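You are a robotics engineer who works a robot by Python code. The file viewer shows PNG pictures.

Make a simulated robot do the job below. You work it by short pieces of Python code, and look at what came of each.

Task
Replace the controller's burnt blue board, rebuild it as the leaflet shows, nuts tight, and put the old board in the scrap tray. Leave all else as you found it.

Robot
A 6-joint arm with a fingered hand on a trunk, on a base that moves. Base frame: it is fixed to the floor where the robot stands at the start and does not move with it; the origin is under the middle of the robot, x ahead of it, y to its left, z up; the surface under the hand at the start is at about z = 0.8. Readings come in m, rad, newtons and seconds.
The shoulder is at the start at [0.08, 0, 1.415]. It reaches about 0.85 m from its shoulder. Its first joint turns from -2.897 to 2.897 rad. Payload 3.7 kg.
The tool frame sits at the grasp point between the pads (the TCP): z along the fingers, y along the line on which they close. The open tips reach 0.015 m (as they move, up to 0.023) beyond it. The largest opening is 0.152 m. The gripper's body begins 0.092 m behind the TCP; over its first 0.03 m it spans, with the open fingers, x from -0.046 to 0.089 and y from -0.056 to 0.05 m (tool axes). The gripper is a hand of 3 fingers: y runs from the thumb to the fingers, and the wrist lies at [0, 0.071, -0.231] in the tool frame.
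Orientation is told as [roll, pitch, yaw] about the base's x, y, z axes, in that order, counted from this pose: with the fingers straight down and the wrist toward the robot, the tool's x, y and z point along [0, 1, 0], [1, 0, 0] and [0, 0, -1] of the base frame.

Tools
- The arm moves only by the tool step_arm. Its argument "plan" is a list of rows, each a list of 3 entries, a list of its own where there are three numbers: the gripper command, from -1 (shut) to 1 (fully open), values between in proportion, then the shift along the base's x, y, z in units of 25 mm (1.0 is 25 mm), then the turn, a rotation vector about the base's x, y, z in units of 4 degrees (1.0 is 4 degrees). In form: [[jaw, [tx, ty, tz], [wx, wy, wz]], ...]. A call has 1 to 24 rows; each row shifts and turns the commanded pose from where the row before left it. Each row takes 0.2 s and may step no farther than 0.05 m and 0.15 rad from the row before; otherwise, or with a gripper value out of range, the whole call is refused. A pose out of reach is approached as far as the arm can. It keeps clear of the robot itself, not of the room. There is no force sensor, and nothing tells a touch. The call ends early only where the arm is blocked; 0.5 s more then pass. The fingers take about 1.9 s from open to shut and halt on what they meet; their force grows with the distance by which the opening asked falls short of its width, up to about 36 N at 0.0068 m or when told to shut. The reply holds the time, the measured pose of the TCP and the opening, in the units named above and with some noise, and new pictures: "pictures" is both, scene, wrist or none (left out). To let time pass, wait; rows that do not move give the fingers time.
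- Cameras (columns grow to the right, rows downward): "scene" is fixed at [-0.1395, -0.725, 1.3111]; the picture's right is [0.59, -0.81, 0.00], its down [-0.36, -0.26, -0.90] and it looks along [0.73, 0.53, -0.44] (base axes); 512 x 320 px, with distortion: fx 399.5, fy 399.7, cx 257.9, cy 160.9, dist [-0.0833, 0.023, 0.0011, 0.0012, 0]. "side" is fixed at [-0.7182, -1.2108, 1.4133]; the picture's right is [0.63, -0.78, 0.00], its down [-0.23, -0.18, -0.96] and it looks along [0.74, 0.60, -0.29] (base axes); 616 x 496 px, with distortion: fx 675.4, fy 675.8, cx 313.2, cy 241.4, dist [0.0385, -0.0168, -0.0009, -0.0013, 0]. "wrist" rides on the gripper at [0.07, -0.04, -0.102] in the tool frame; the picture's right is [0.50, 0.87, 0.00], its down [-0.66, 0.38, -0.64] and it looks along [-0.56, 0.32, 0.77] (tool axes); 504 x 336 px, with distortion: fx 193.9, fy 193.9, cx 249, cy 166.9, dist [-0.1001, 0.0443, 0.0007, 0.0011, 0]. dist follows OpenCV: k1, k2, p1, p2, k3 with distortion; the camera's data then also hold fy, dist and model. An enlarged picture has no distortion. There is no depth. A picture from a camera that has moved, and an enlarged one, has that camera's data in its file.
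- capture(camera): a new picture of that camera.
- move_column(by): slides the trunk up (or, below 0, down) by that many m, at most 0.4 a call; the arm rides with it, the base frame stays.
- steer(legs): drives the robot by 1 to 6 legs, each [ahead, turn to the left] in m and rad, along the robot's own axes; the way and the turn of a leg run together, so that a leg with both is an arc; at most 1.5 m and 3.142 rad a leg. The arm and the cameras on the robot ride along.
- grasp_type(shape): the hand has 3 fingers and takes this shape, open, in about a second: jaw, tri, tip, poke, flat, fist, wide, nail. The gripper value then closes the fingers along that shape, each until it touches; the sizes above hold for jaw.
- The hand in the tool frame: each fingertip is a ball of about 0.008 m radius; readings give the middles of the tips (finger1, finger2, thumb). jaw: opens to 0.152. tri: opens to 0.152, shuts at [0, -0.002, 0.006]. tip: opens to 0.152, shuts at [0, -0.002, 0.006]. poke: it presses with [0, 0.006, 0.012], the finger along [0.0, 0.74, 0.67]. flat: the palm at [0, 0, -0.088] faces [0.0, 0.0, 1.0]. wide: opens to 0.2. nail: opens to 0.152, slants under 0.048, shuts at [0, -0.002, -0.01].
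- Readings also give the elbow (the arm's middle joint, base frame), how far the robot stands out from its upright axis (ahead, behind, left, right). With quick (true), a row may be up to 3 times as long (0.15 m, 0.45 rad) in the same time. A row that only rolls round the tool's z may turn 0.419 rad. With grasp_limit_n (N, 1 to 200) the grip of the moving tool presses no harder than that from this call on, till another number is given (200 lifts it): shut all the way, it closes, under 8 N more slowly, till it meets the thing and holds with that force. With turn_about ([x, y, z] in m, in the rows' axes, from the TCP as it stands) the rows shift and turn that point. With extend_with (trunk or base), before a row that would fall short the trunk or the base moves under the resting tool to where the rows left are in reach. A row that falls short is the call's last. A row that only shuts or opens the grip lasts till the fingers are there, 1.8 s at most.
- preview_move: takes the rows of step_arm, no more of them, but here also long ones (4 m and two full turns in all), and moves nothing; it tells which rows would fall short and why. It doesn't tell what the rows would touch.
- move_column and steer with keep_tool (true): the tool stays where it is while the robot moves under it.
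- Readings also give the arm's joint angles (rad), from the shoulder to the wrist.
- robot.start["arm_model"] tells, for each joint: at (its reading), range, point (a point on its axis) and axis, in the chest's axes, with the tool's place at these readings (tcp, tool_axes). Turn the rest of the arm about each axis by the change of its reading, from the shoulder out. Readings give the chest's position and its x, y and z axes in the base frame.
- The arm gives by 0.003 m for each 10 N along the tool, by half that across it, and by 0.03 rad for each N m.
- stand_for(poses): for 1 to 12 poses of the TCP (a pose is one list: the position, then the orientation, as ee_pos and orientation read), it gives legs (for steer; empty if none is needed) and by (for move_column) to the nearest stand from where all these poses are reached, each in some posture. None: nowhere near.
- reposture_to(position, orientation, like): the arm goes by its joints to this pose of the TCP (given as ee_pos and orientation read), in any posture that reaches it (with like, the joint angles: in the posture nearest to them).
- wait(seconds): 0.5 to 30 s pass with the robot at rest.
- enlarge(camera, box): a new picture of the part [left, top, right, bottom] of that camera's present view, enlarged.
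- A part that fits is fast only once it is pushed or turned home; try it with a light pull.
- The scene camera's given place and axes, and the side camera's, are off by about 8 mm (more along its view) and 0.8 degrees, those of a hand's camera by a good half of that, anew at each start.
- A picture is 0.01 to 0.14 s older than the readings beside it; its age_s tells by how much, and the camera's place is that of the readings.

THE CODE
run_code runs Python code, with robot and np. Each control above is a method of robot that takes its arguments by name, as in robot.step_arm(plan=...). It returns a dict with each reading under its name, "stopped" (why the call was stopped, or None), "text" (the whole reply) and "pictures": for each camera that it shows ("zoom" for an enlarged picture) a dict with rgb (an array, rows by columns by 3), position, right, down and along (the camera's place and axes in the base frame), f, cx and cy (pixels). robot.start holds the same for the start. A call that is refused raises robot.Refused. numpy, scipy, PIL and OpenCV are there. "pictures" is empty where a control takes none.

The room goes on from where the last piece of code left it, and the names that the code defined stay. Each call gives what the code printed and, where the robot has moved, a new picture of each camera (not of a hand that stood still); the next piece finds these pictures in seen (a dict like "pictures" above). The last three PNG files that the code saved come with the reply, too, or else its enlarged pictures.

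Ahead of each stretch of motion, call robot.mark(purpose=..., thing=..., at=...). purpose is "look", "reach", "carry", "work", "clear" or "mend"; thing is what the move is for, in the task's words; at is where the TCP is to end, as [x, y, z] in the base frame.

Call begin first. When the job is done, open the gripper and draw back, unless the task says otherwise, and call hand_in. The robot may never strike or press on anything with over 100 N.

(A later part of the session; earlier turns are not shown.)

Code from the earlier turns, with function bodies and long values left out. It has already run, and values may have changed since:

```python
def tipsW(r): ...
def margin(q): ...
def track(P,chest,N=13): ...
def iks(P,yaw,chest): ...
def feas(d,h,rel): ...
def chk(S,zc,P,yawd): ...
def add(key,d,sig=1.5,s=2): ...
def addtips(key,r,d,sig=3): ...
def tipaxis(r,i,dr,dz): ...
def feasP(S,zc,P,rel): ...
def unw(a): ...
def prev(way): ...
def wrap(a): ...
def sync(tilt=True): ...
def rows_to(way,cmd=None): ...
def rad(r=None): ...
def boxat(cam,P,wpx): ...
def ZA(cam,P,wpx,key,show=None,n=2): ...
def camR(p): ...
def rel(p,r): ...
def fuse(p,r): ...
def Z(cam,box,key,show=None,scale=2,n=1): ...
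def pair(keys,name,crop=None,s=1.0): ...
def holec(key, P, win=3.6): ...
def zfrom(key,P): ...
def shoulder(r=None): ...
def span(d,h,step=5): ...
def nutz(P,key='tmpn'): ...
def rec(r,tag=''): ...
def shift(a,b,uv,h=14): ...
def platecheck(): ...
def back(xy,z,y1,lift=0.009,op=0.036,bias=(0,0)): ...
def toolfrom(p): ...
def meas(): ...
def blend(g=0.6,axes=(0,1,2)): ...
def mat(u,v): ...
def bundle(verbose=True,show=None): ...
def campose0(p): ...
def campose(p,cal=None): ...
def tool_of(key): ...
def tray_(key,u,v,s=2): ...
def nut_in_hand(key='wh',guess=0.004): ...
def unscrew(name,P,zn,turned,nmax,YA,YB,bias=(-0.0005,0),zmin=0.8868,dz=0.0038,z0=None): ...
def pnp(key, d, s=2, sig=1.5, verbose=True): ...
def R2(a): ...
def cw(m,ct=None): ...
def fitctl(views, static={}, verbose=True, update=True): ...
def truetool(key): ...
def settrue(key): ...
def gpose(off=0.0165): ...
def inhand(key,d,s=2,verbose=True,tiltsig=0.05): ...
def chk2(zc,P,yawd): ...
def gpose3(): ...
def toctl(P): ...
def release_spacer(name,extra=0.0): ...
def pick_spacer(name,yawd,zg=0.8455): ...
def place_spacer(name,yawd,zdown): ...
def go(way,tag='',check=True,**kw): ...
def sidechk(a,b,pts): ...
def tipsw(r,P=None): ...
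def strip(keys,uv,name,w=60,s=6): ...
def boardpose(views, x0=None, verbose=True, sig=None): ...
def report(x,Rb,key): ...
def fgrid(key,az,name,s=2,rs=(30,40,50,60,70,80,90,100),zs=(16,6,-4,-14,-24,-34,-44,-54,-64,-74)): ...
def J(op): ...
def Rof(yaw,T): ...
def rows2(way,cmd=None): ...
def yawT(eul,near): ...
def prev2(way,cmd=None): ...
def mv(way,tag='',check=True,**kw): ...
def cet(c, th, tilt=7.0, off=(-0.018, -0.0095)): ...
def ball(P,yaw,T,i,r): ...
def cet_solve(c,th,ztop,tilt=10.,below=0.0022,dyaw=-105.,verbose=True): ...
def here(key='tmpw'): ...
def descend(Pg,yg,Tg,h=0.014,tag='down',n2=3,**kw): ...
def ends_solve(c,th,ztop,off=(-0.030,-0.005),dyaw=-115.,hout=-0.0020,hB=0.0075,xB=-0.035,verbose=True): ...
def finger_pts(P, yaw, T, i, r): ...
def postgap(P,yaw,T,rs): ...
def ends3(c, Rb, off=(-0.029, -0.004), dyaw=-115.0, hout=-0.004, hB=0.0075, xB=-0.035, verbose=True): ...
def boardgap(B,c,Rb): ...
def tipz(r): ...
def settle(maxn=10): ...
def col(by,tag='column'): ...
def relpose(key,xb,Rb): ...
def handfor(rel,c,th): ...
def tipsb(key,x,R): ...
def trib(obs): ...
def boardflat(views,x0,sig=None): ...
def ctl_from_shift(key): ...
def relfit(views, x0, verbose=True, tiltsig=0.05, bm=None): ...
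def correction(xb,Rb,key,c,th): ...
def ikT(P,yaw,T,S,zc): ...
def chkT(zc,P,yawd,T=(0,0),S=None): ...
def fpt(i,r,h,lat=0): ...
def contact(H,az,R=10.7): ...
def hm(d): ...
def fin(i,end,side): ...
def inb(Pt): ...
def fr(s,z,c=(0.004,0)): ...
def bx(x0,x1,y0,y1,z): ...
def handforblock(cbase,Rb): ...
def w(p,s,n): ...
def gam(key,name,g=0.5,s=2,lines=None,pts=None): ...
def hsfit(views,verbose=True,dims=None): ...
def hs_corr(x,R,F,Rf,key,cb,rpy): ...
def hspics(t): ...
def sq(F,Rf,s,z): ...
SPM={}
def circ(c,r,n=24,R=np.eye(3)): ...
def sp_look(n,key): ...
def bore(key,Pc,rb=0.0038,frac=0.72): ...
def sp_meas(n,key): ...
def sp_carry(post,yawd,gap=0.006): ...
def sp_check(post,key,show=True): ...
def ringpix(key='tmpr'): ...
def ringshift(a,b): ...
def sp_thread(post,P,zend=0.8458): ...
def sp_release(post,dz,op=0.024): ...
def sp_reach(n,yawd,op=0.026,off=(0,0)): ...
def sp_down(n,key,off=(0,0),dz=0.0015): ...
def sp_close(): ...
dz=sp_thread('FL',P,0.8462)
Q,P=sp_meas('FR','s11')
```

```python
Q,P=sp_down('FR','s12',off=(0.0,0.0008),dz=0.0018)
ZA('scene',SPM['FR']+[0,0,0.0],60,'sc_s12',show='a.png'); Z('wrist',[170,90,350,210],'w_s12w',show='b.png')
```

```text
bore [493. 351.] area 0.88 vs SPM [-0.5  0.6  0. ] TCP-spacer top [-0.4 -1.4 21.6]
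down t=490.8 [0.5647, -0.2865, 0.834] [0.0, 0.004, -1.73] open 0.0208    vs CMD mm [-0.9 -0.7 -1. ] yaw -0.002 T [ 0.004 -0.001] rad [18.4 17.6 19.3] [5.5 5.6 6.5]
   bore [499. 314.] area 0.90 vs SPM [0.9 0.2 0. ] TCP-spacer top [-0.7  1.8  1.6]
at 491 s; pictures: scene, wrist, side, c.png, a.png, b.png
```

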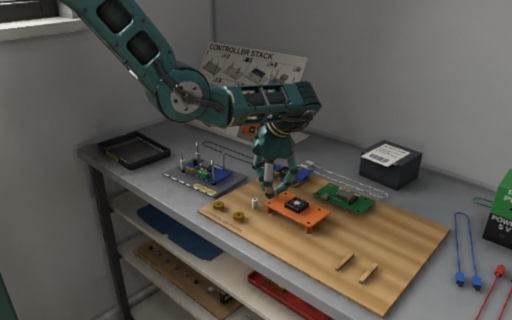

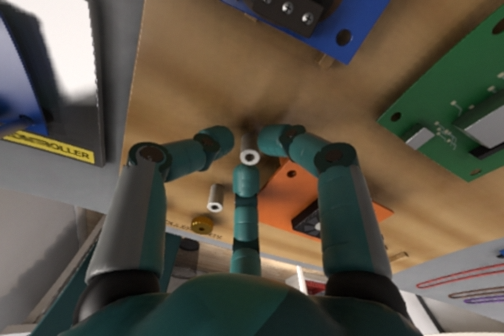

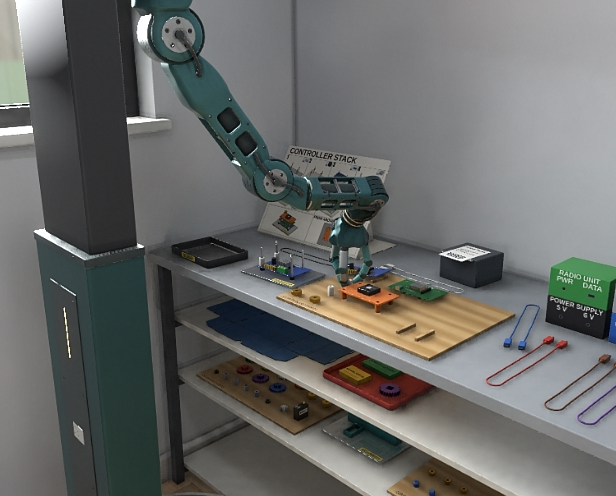

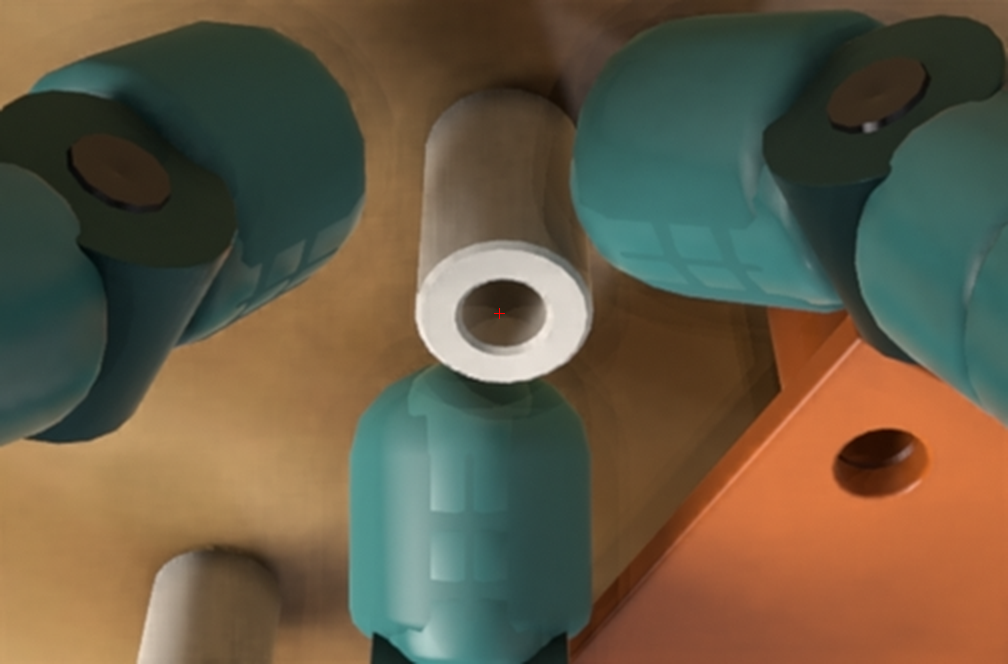

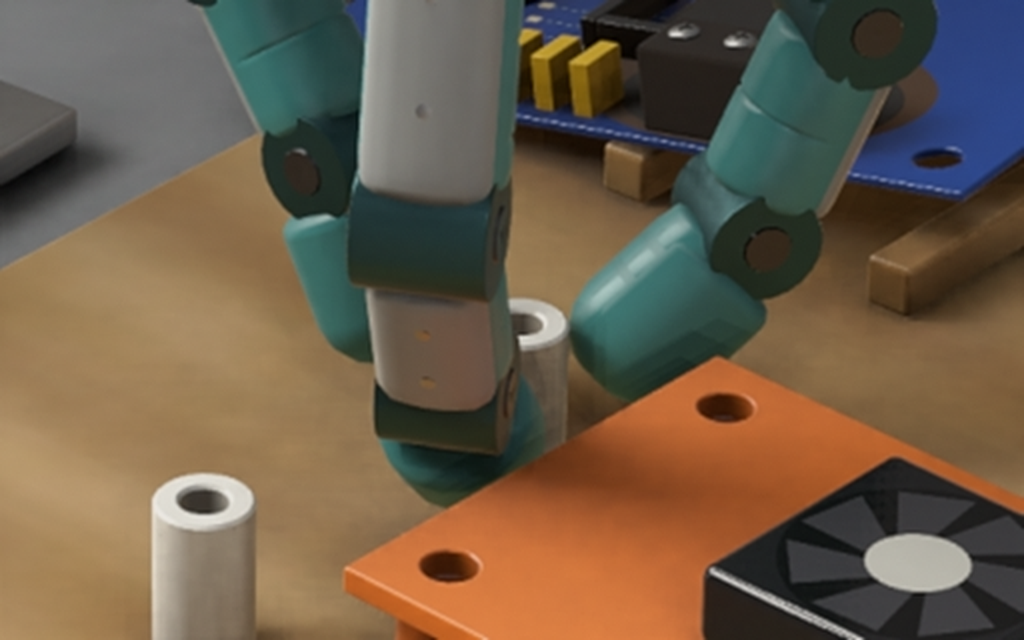

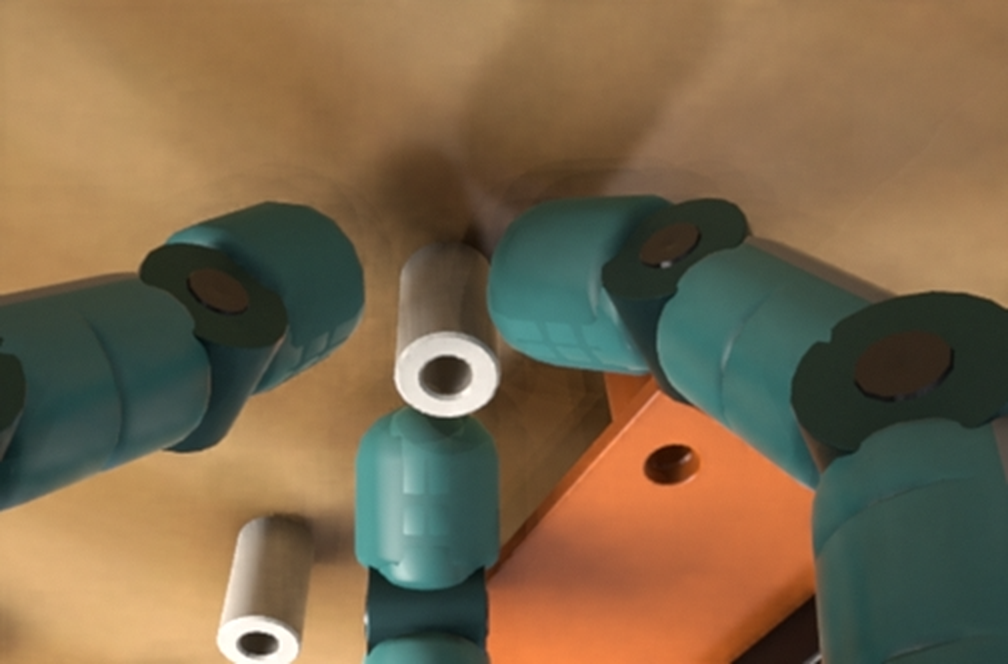

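```python
r=mv([dict(dp=[0.0004,-0.0013,0],jaw=J(0.018),n=1),dict(jaw=-1,n=1)],'close',grasp_limit_n=4); rr=rad()[0]; assert 11.5<rr.mean()<15.5
sp_carry('BR',-136)
P,tip=sp_check('BR','s13')
```

```text
close t=491.9 [0.5638, -0.2879, 0.8342] [0.0, 0.004, -1.73] open 0.0098    vs CMD mm [-2.2 -0.8 -0.8] yaw -0.002 T [ 0.004 -0.001] rad [14.2 13.2 13. ] [6.  5.9 6.4]
over post t=494.4 [0.5885, -0.1222, 0.8987] [0.0, 0.004, -2.373] open 0.0092    vs CMD mm [ 0.8 -1.7 -3.9] yaw 0.001 T [ 0.003 -0.003] rad [14.2 11.7 11.6] [6.  6.1 5.8]
   TCP-post [-0.5 -1.2 27.6] bore-TCP [ 0.8 -0.6 -0.5] area 0.91 T [ 0.0022 -0.0002]
at 494 s; pictures: scene, wrist, side, a.png, b.png, c.png
```

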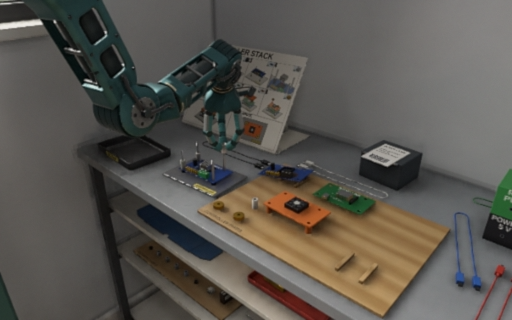

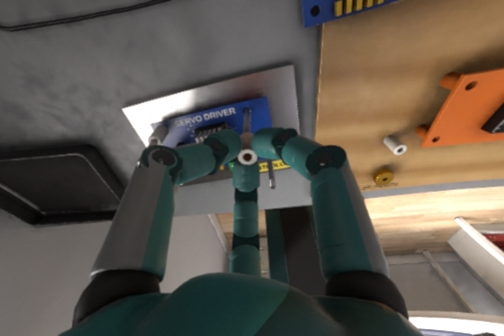

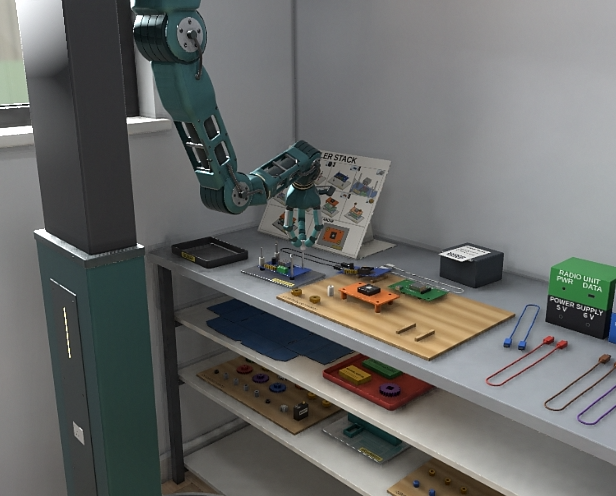

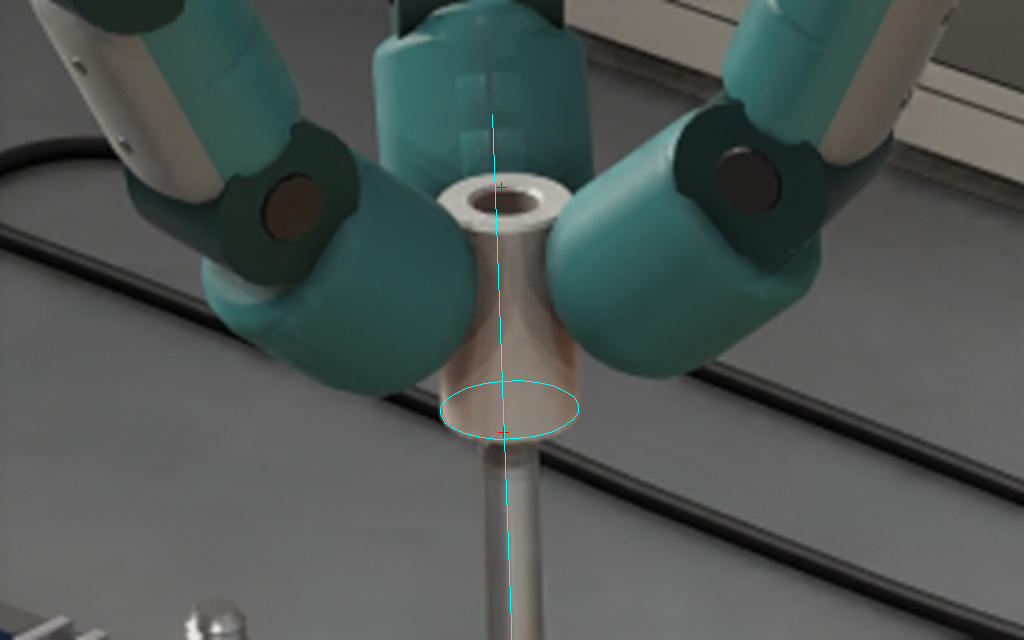

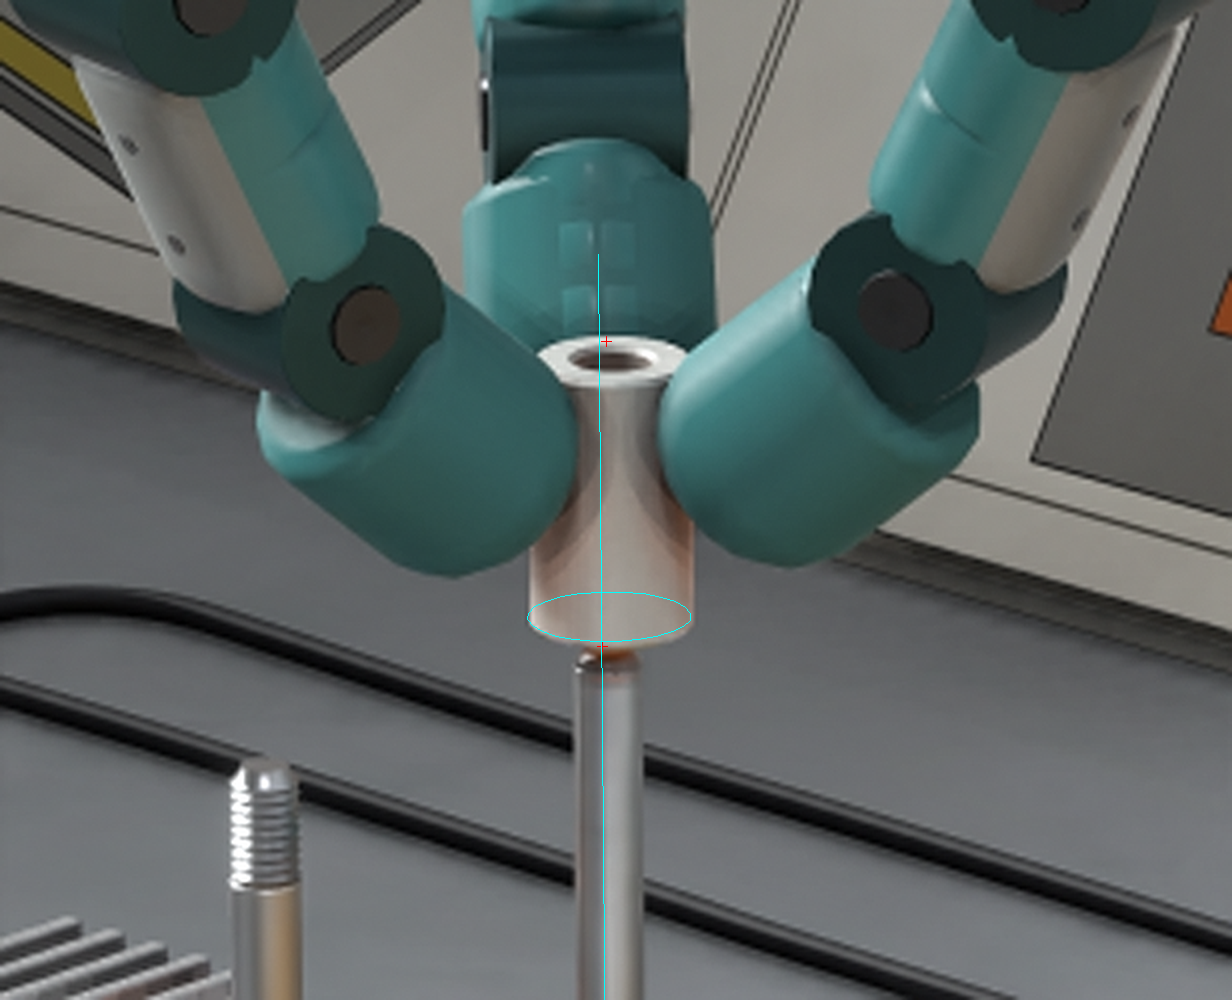

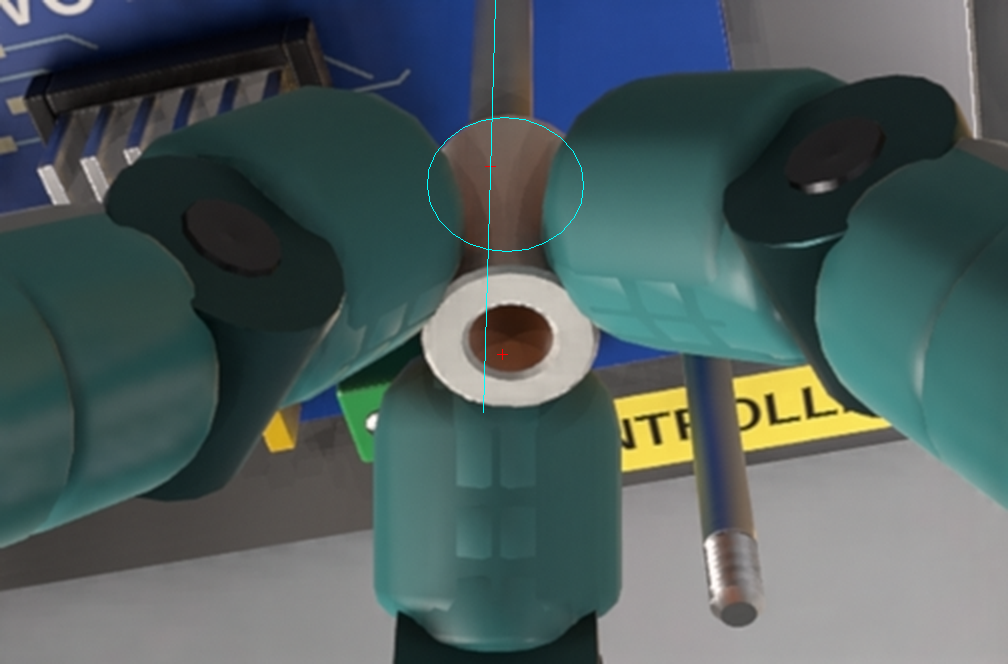

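```python
dz=sp_thread('BR',P,0.8464)
sp_release('BR',dz+0.005,op=0.022)
ZA('side',cw('pBR')-[0,-0.01,0.04],60,'si_s14',show='b.png')
sp_reach('FL',-103,op=0.021,off=(0.0002,0.001))
Q,P=sp_down('FL','s15',off=(0.0,0.0003),dz=0.0018)
ZA('scene',SPM['FL']+[0,0,0.0],60,'sc_s15',show='a.png')
```

```text
thread t=495.3 [0.5882, -0.1208, 0.8892] [0.0, 0.004, -2.373] open 0.0095    vs CMD mm [ 0.5 -0.3 -3.3] chest 1.4021 rad [12.9 13.2 11.6] [5.9 6.2 5.8]
   slid px [-2  2] 0.99
lower t=496.4 [0.5869, -0.1222, 0.8475] [0.0, 0.005, -2.373] open 0.0096    vs CMD mm [-0.8 -1.7 -2.1] chest 1.3582 rad [13.6 13.1 11.6] [6.3 6.1 5.8]
   slid px [-4  0] 0.72
let go t=497.6 [0.5866, -0.1224, 0.847] [0.0, 0.004, -2.373] open 0.0207    vs CMD mm [-1.1 -1.9 -2.6] yaw 0.001 T [ 0.003 -0.003] rad [17.8 19.7 18.4] [6.  7.5 6.8]
up t=498.9 [0.587, -0.1211, 0.9037] [0.0, 0.004, -2.373] open 0.0207    vs CMD mm [-0.7 -0.6 -3.9] chest 1.4151 rad [17.8 18.6 18.4] [6.  6.9 6.8]
over spacer t=501.1 [0.5029, -0.2815, 0.8517] [-0.001, -0.003, -1.798] open 0.0198    vs CMD mm [ 0.6 -3.4 -3.3] yaw -0.000 T [-0.003  0.002] rad [17.8 18.6 17.6] [6.  6.9 5.9]
   err [ 0.1 -2.3 -3.3] [-0.0026  0.0015]
   bore [482. 339.] area 0.89 vs SPM [ 0.1  0.6 -0. ] TCP-spacer top [ 0.2 -2.  20. ]
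down t=502.0 [0.5019, -0.279, 0.8333] [0.001, -0.003, -1.796] open 0.0198    vs CMD mm [-0.2 -2.  -3.1] yaw 0.002 T [-0.003 -0.   ] rad [17.8 18.6 17.6] [6.  6.9 5.9]
   bore [500. 334.] area 0.89 vs SPM [-0.2  0.1  0. ] TCP-spacer top [-0.1 -0.3  1.8]
at 502 s; pictures: scene, wrist, side, b.png, c.png, a.png
```

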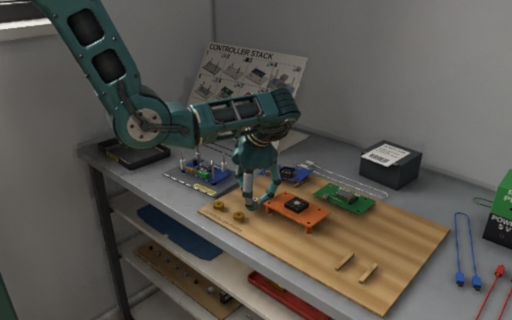

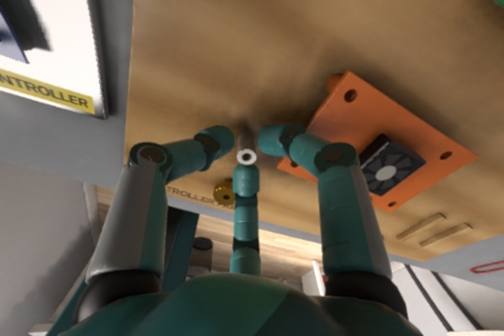

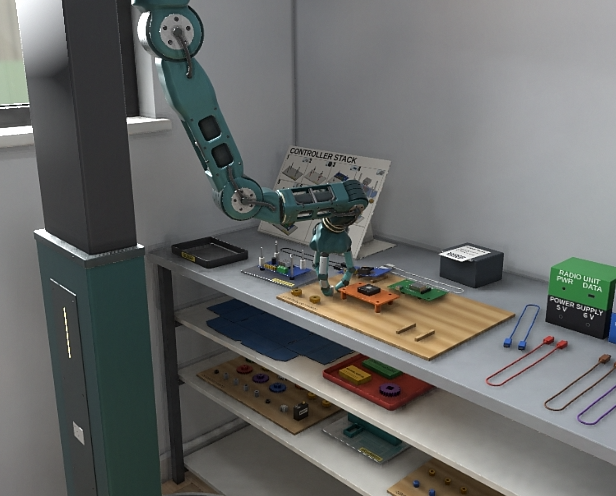

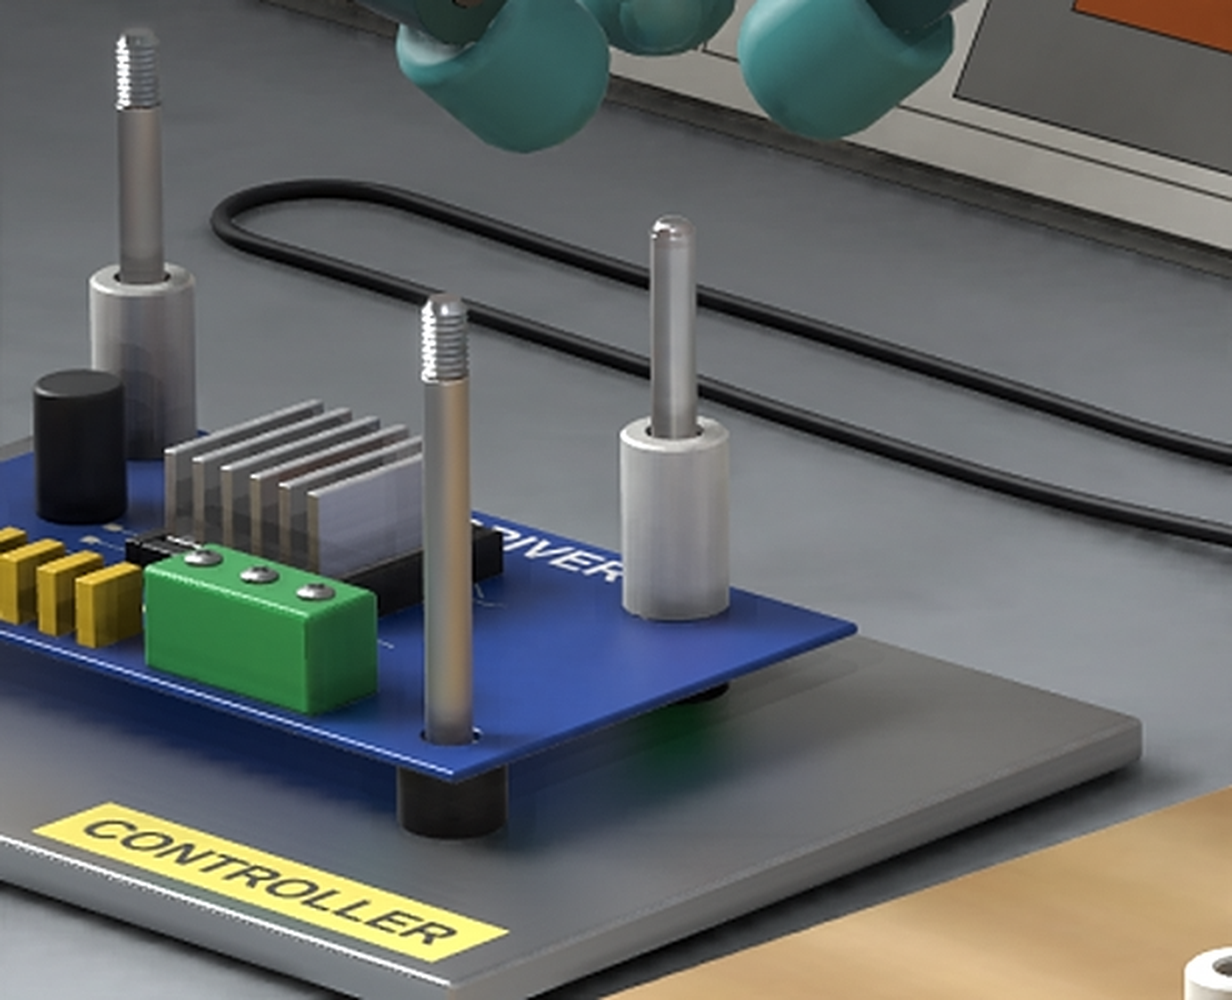

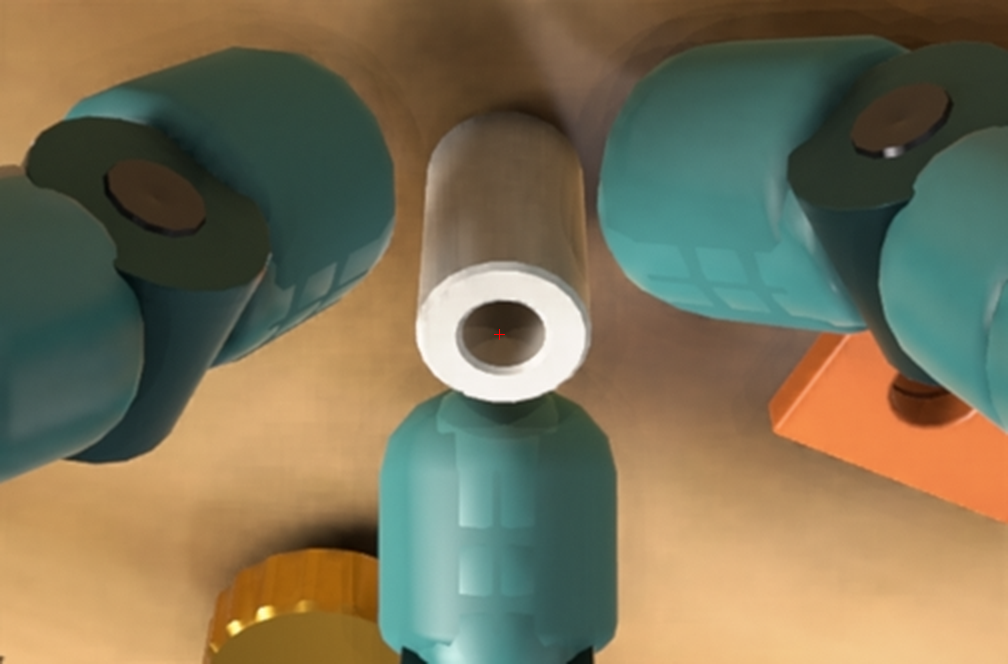

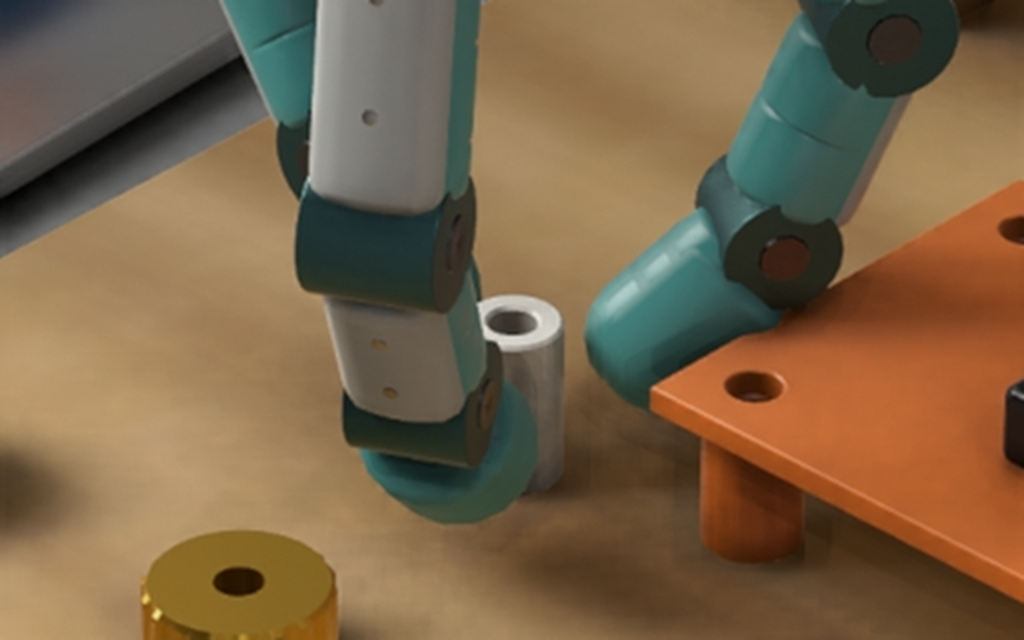

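```python
sp_close()
sp_carry('FR',-153)
P,tip=sp_check('FR','s16')
```

```text
close t=503.1 [0.5017, -0.2789, 0.8329] [0.001, -0.003, -1.796] open 0.0082    vs CMD mm [-0.4 -1.9 -3.5] yaw 0.002 T [-0.003 -0.   ] rad [14.  12.3 12.1] [5.9 5.8 6.8]
over post t=506.0 [0.5304, -0.132, 0.9058] [0.0, 0.002, -2.669] open 0.0081    vs CMD mm [-0.7 -1.7 -2.6] yaw 0.001 T [ 0.001 -0.002] rad [14.  12.8 12.1] [5.9 7.2 6.8]
   TCP-post [-1.3 -1.8 28. ] bore-TCP [ 0.4 -1.3 -0.5] area 0.94 T [ 0.002  -0.0009]
at 506 s; pictures: scene, wrist, side, a.png, b.png, c.png
```

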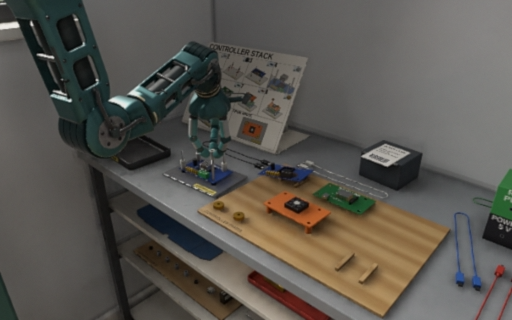

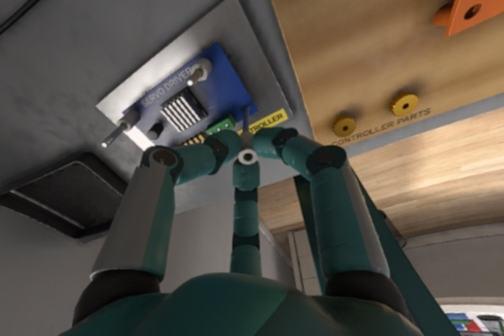

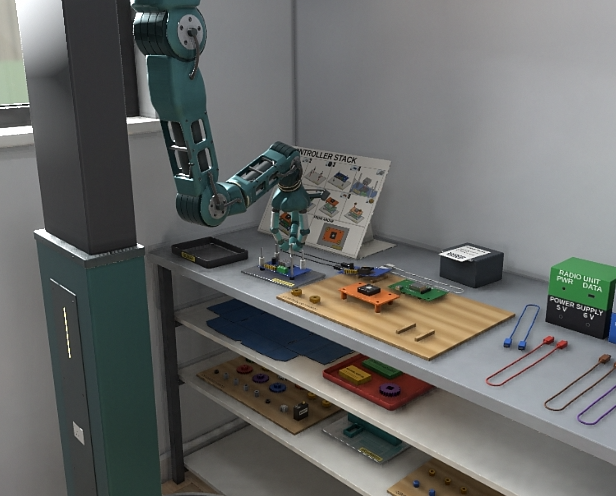

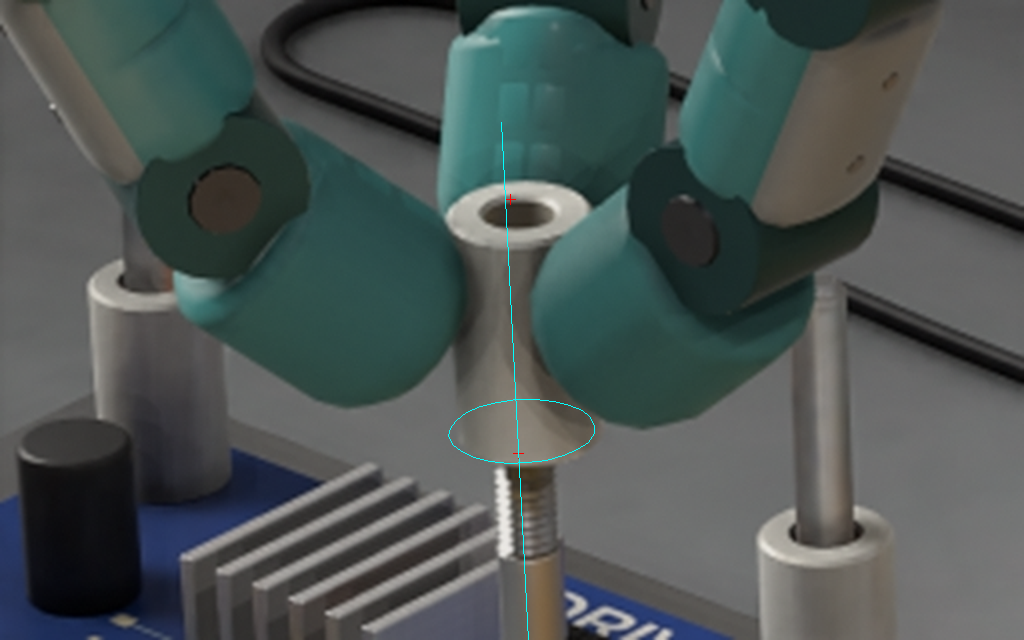

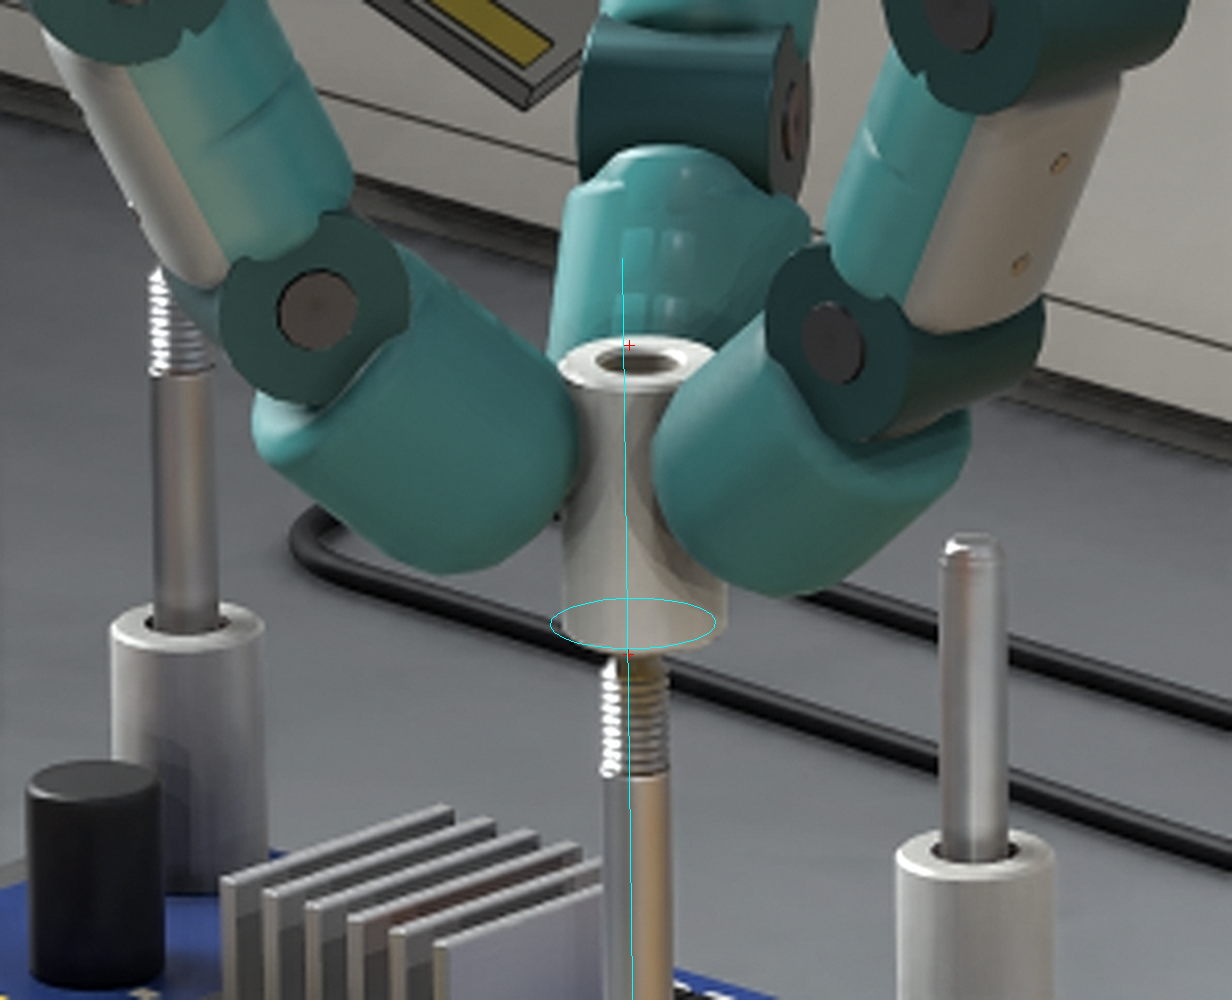

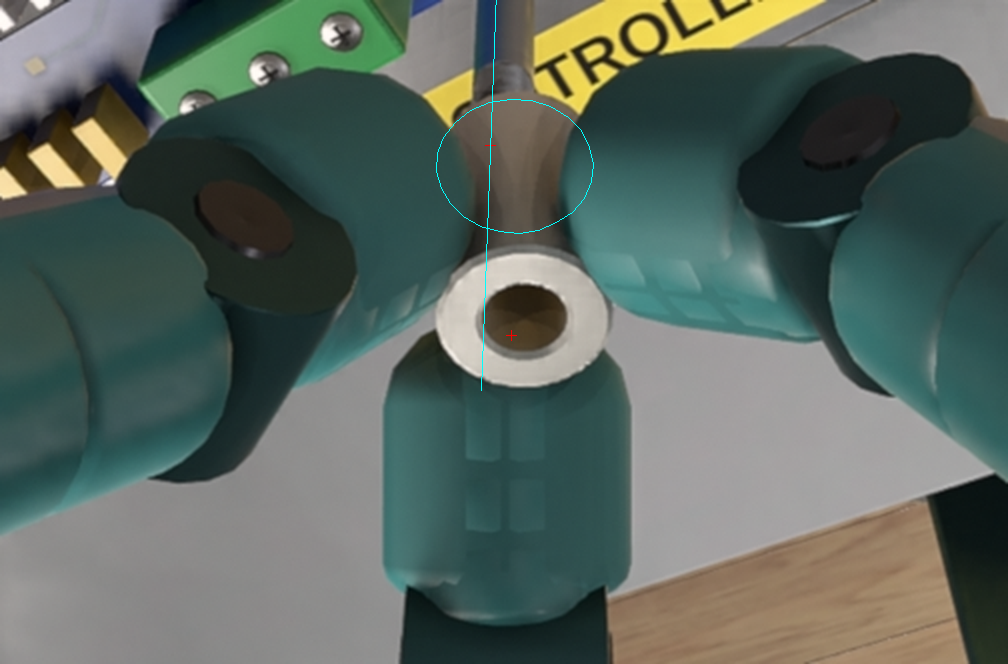

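```python
r=mv([dict(dp=[0.0005,0.0014,0],n=1)],'align')
P,tip=sp_check('FR','s17')
```

```text
align t=506.5 [0.531, -0.1298, 0.9051] [0.0, 0.004, -2.669] open 0.0082    vs CMD mm [-0.6 -0.9 -3.3] yaw 0.001 T [ 0.002 -0.004] rad [14.  12.8 12.1] [5.9 7.2 6.8]
   TCP-post [-0.5  0.4 27.9] bore-TCP [ 0.4 -1.2 -0.5] area 0.95 T [ 0.0022 -0.0027]
at 507 s; pictures: scene, wrist, side, a.png, b.png, c.png
```

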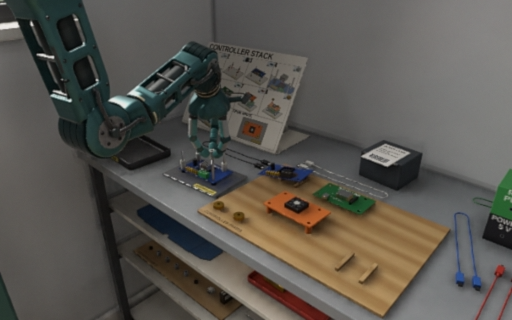

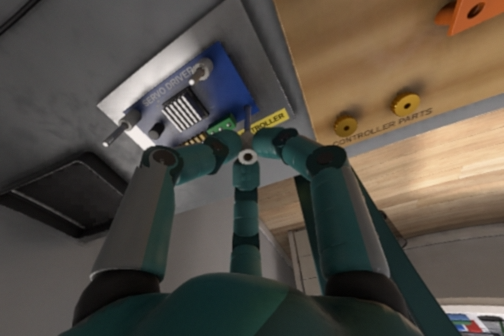

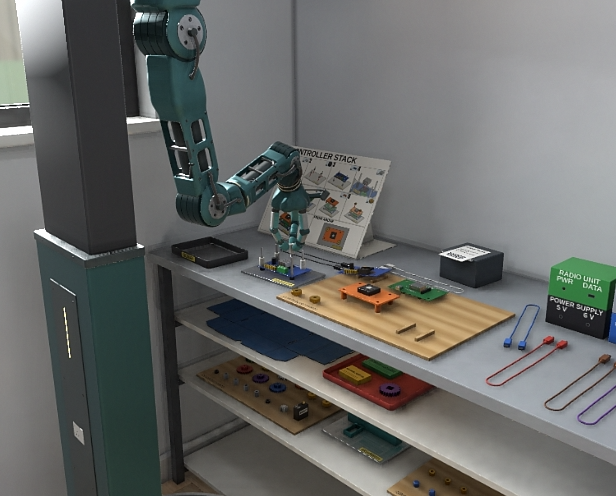

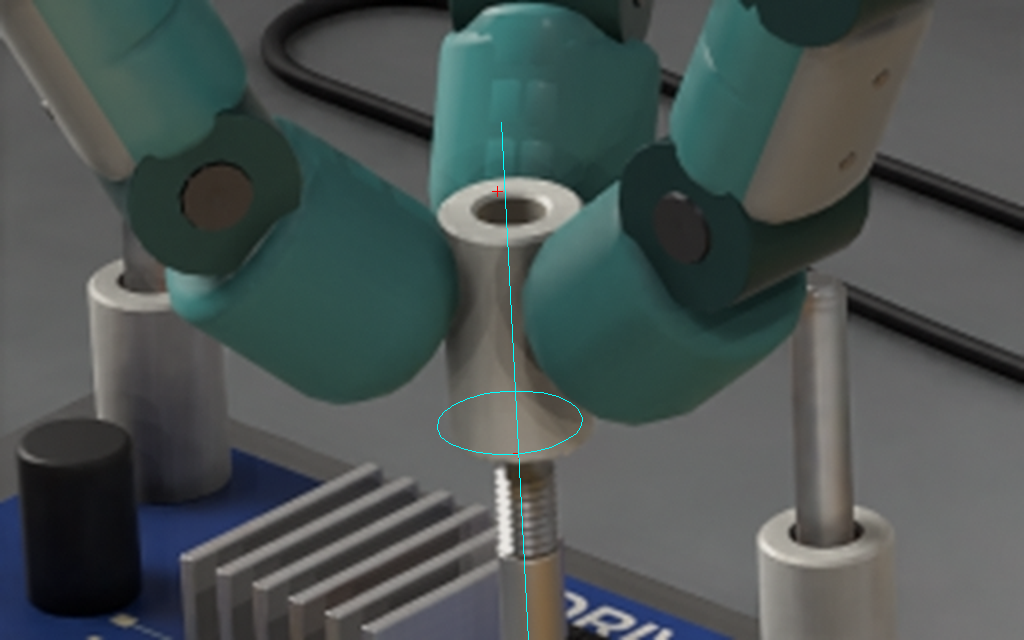

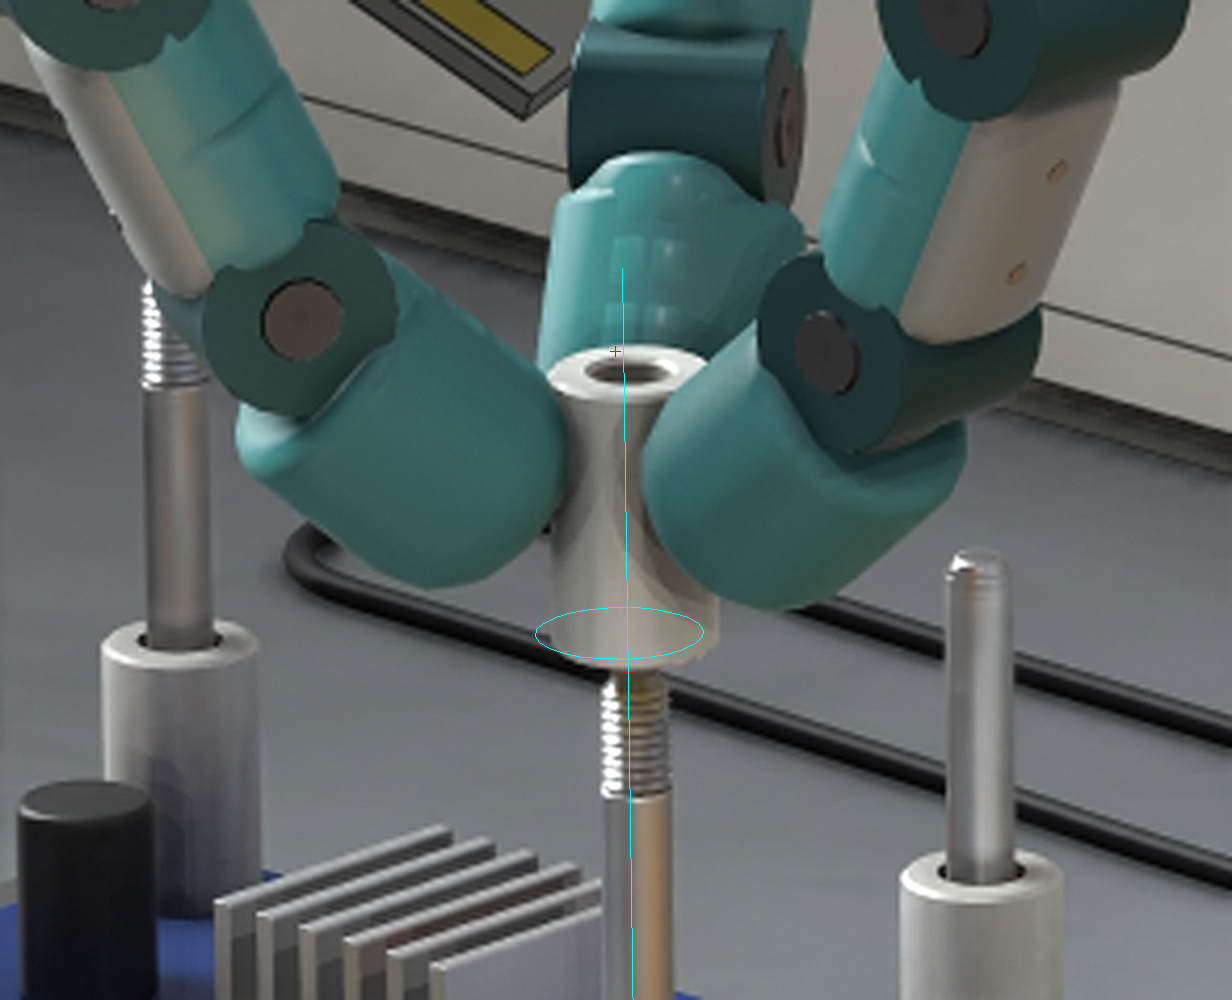

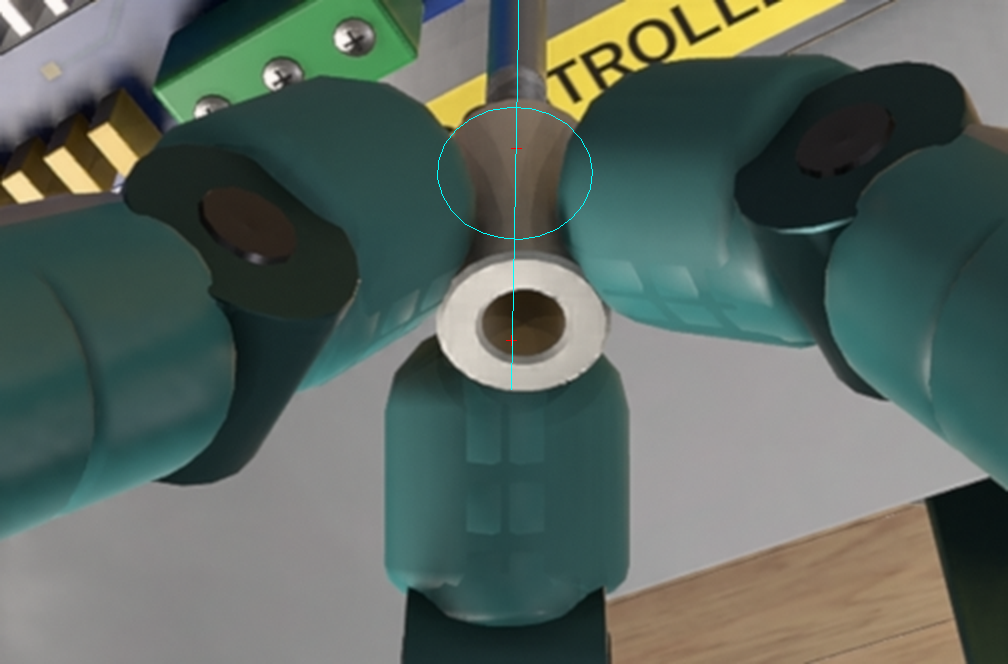

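```python
dz=sp_thread('FR',P,0.8464)
sp_release('FR',dz,op=0.022)
Z('side',[235,222,338,305],'si_c10',show='c.png'); ctl_from_shift('si_c10')
G0=np.array([0.646,-0.4365,0.82])
ZA('scene',G0,80,'sc_gr1',show='a.png',n=3); ZA('side',G0,84,'si_gr1',show='b.png',n=3)
```

```text
thread t=507.2 [0.5314, -0.1305, 0.8949] [0.0, 0.004, -2.669] open 0.0092    vs CMD mm [-0.2 -1.6 -3.1] chest 1.4073 rad [14.  12.  12.1] [5.9 5.8 6.8]
   slid px [-2  2] 0.99
lower t=508.4 [0.5317, -0.1293, 0.8456] [0.0, 0.004, -2.669] open 0.009    vs CMD mm [ 0.1 -0.4 -3.7] chest 1.3567 rad [14.  12.  12.1] [5.9 5.8 6.8]
   slid px [-1  1] 0.73
let go t=509.6 [0.5316, -0.1294, 0.8453] [0.0, 0.004, -2.669] open 0.0205    vs CMD mm [ 0.  -0.5 -4. ] yaw 0.001 T [ 0.002 -0.004] rad [19.5 18.9 18.9] [6.2 5.9 6.2]
up t=510.9 [0.5299, -0.1299, 0.9048] [0.0, 0.004, -2.669] open 0.0205    vs CMD mm [-1.7 -1.  -3.6] chest 1.4156 rad [19.5 18.5 18.9] [6.2 6.9 6.2]
shift mm [ 0.6  -0.21] deg 0.25 res [ 0.01  0.16 -0.09 -0.09  0.08 -0.06]
at 511 s; pictures: scene, wrist, side, c.png, a.png, b.png
```

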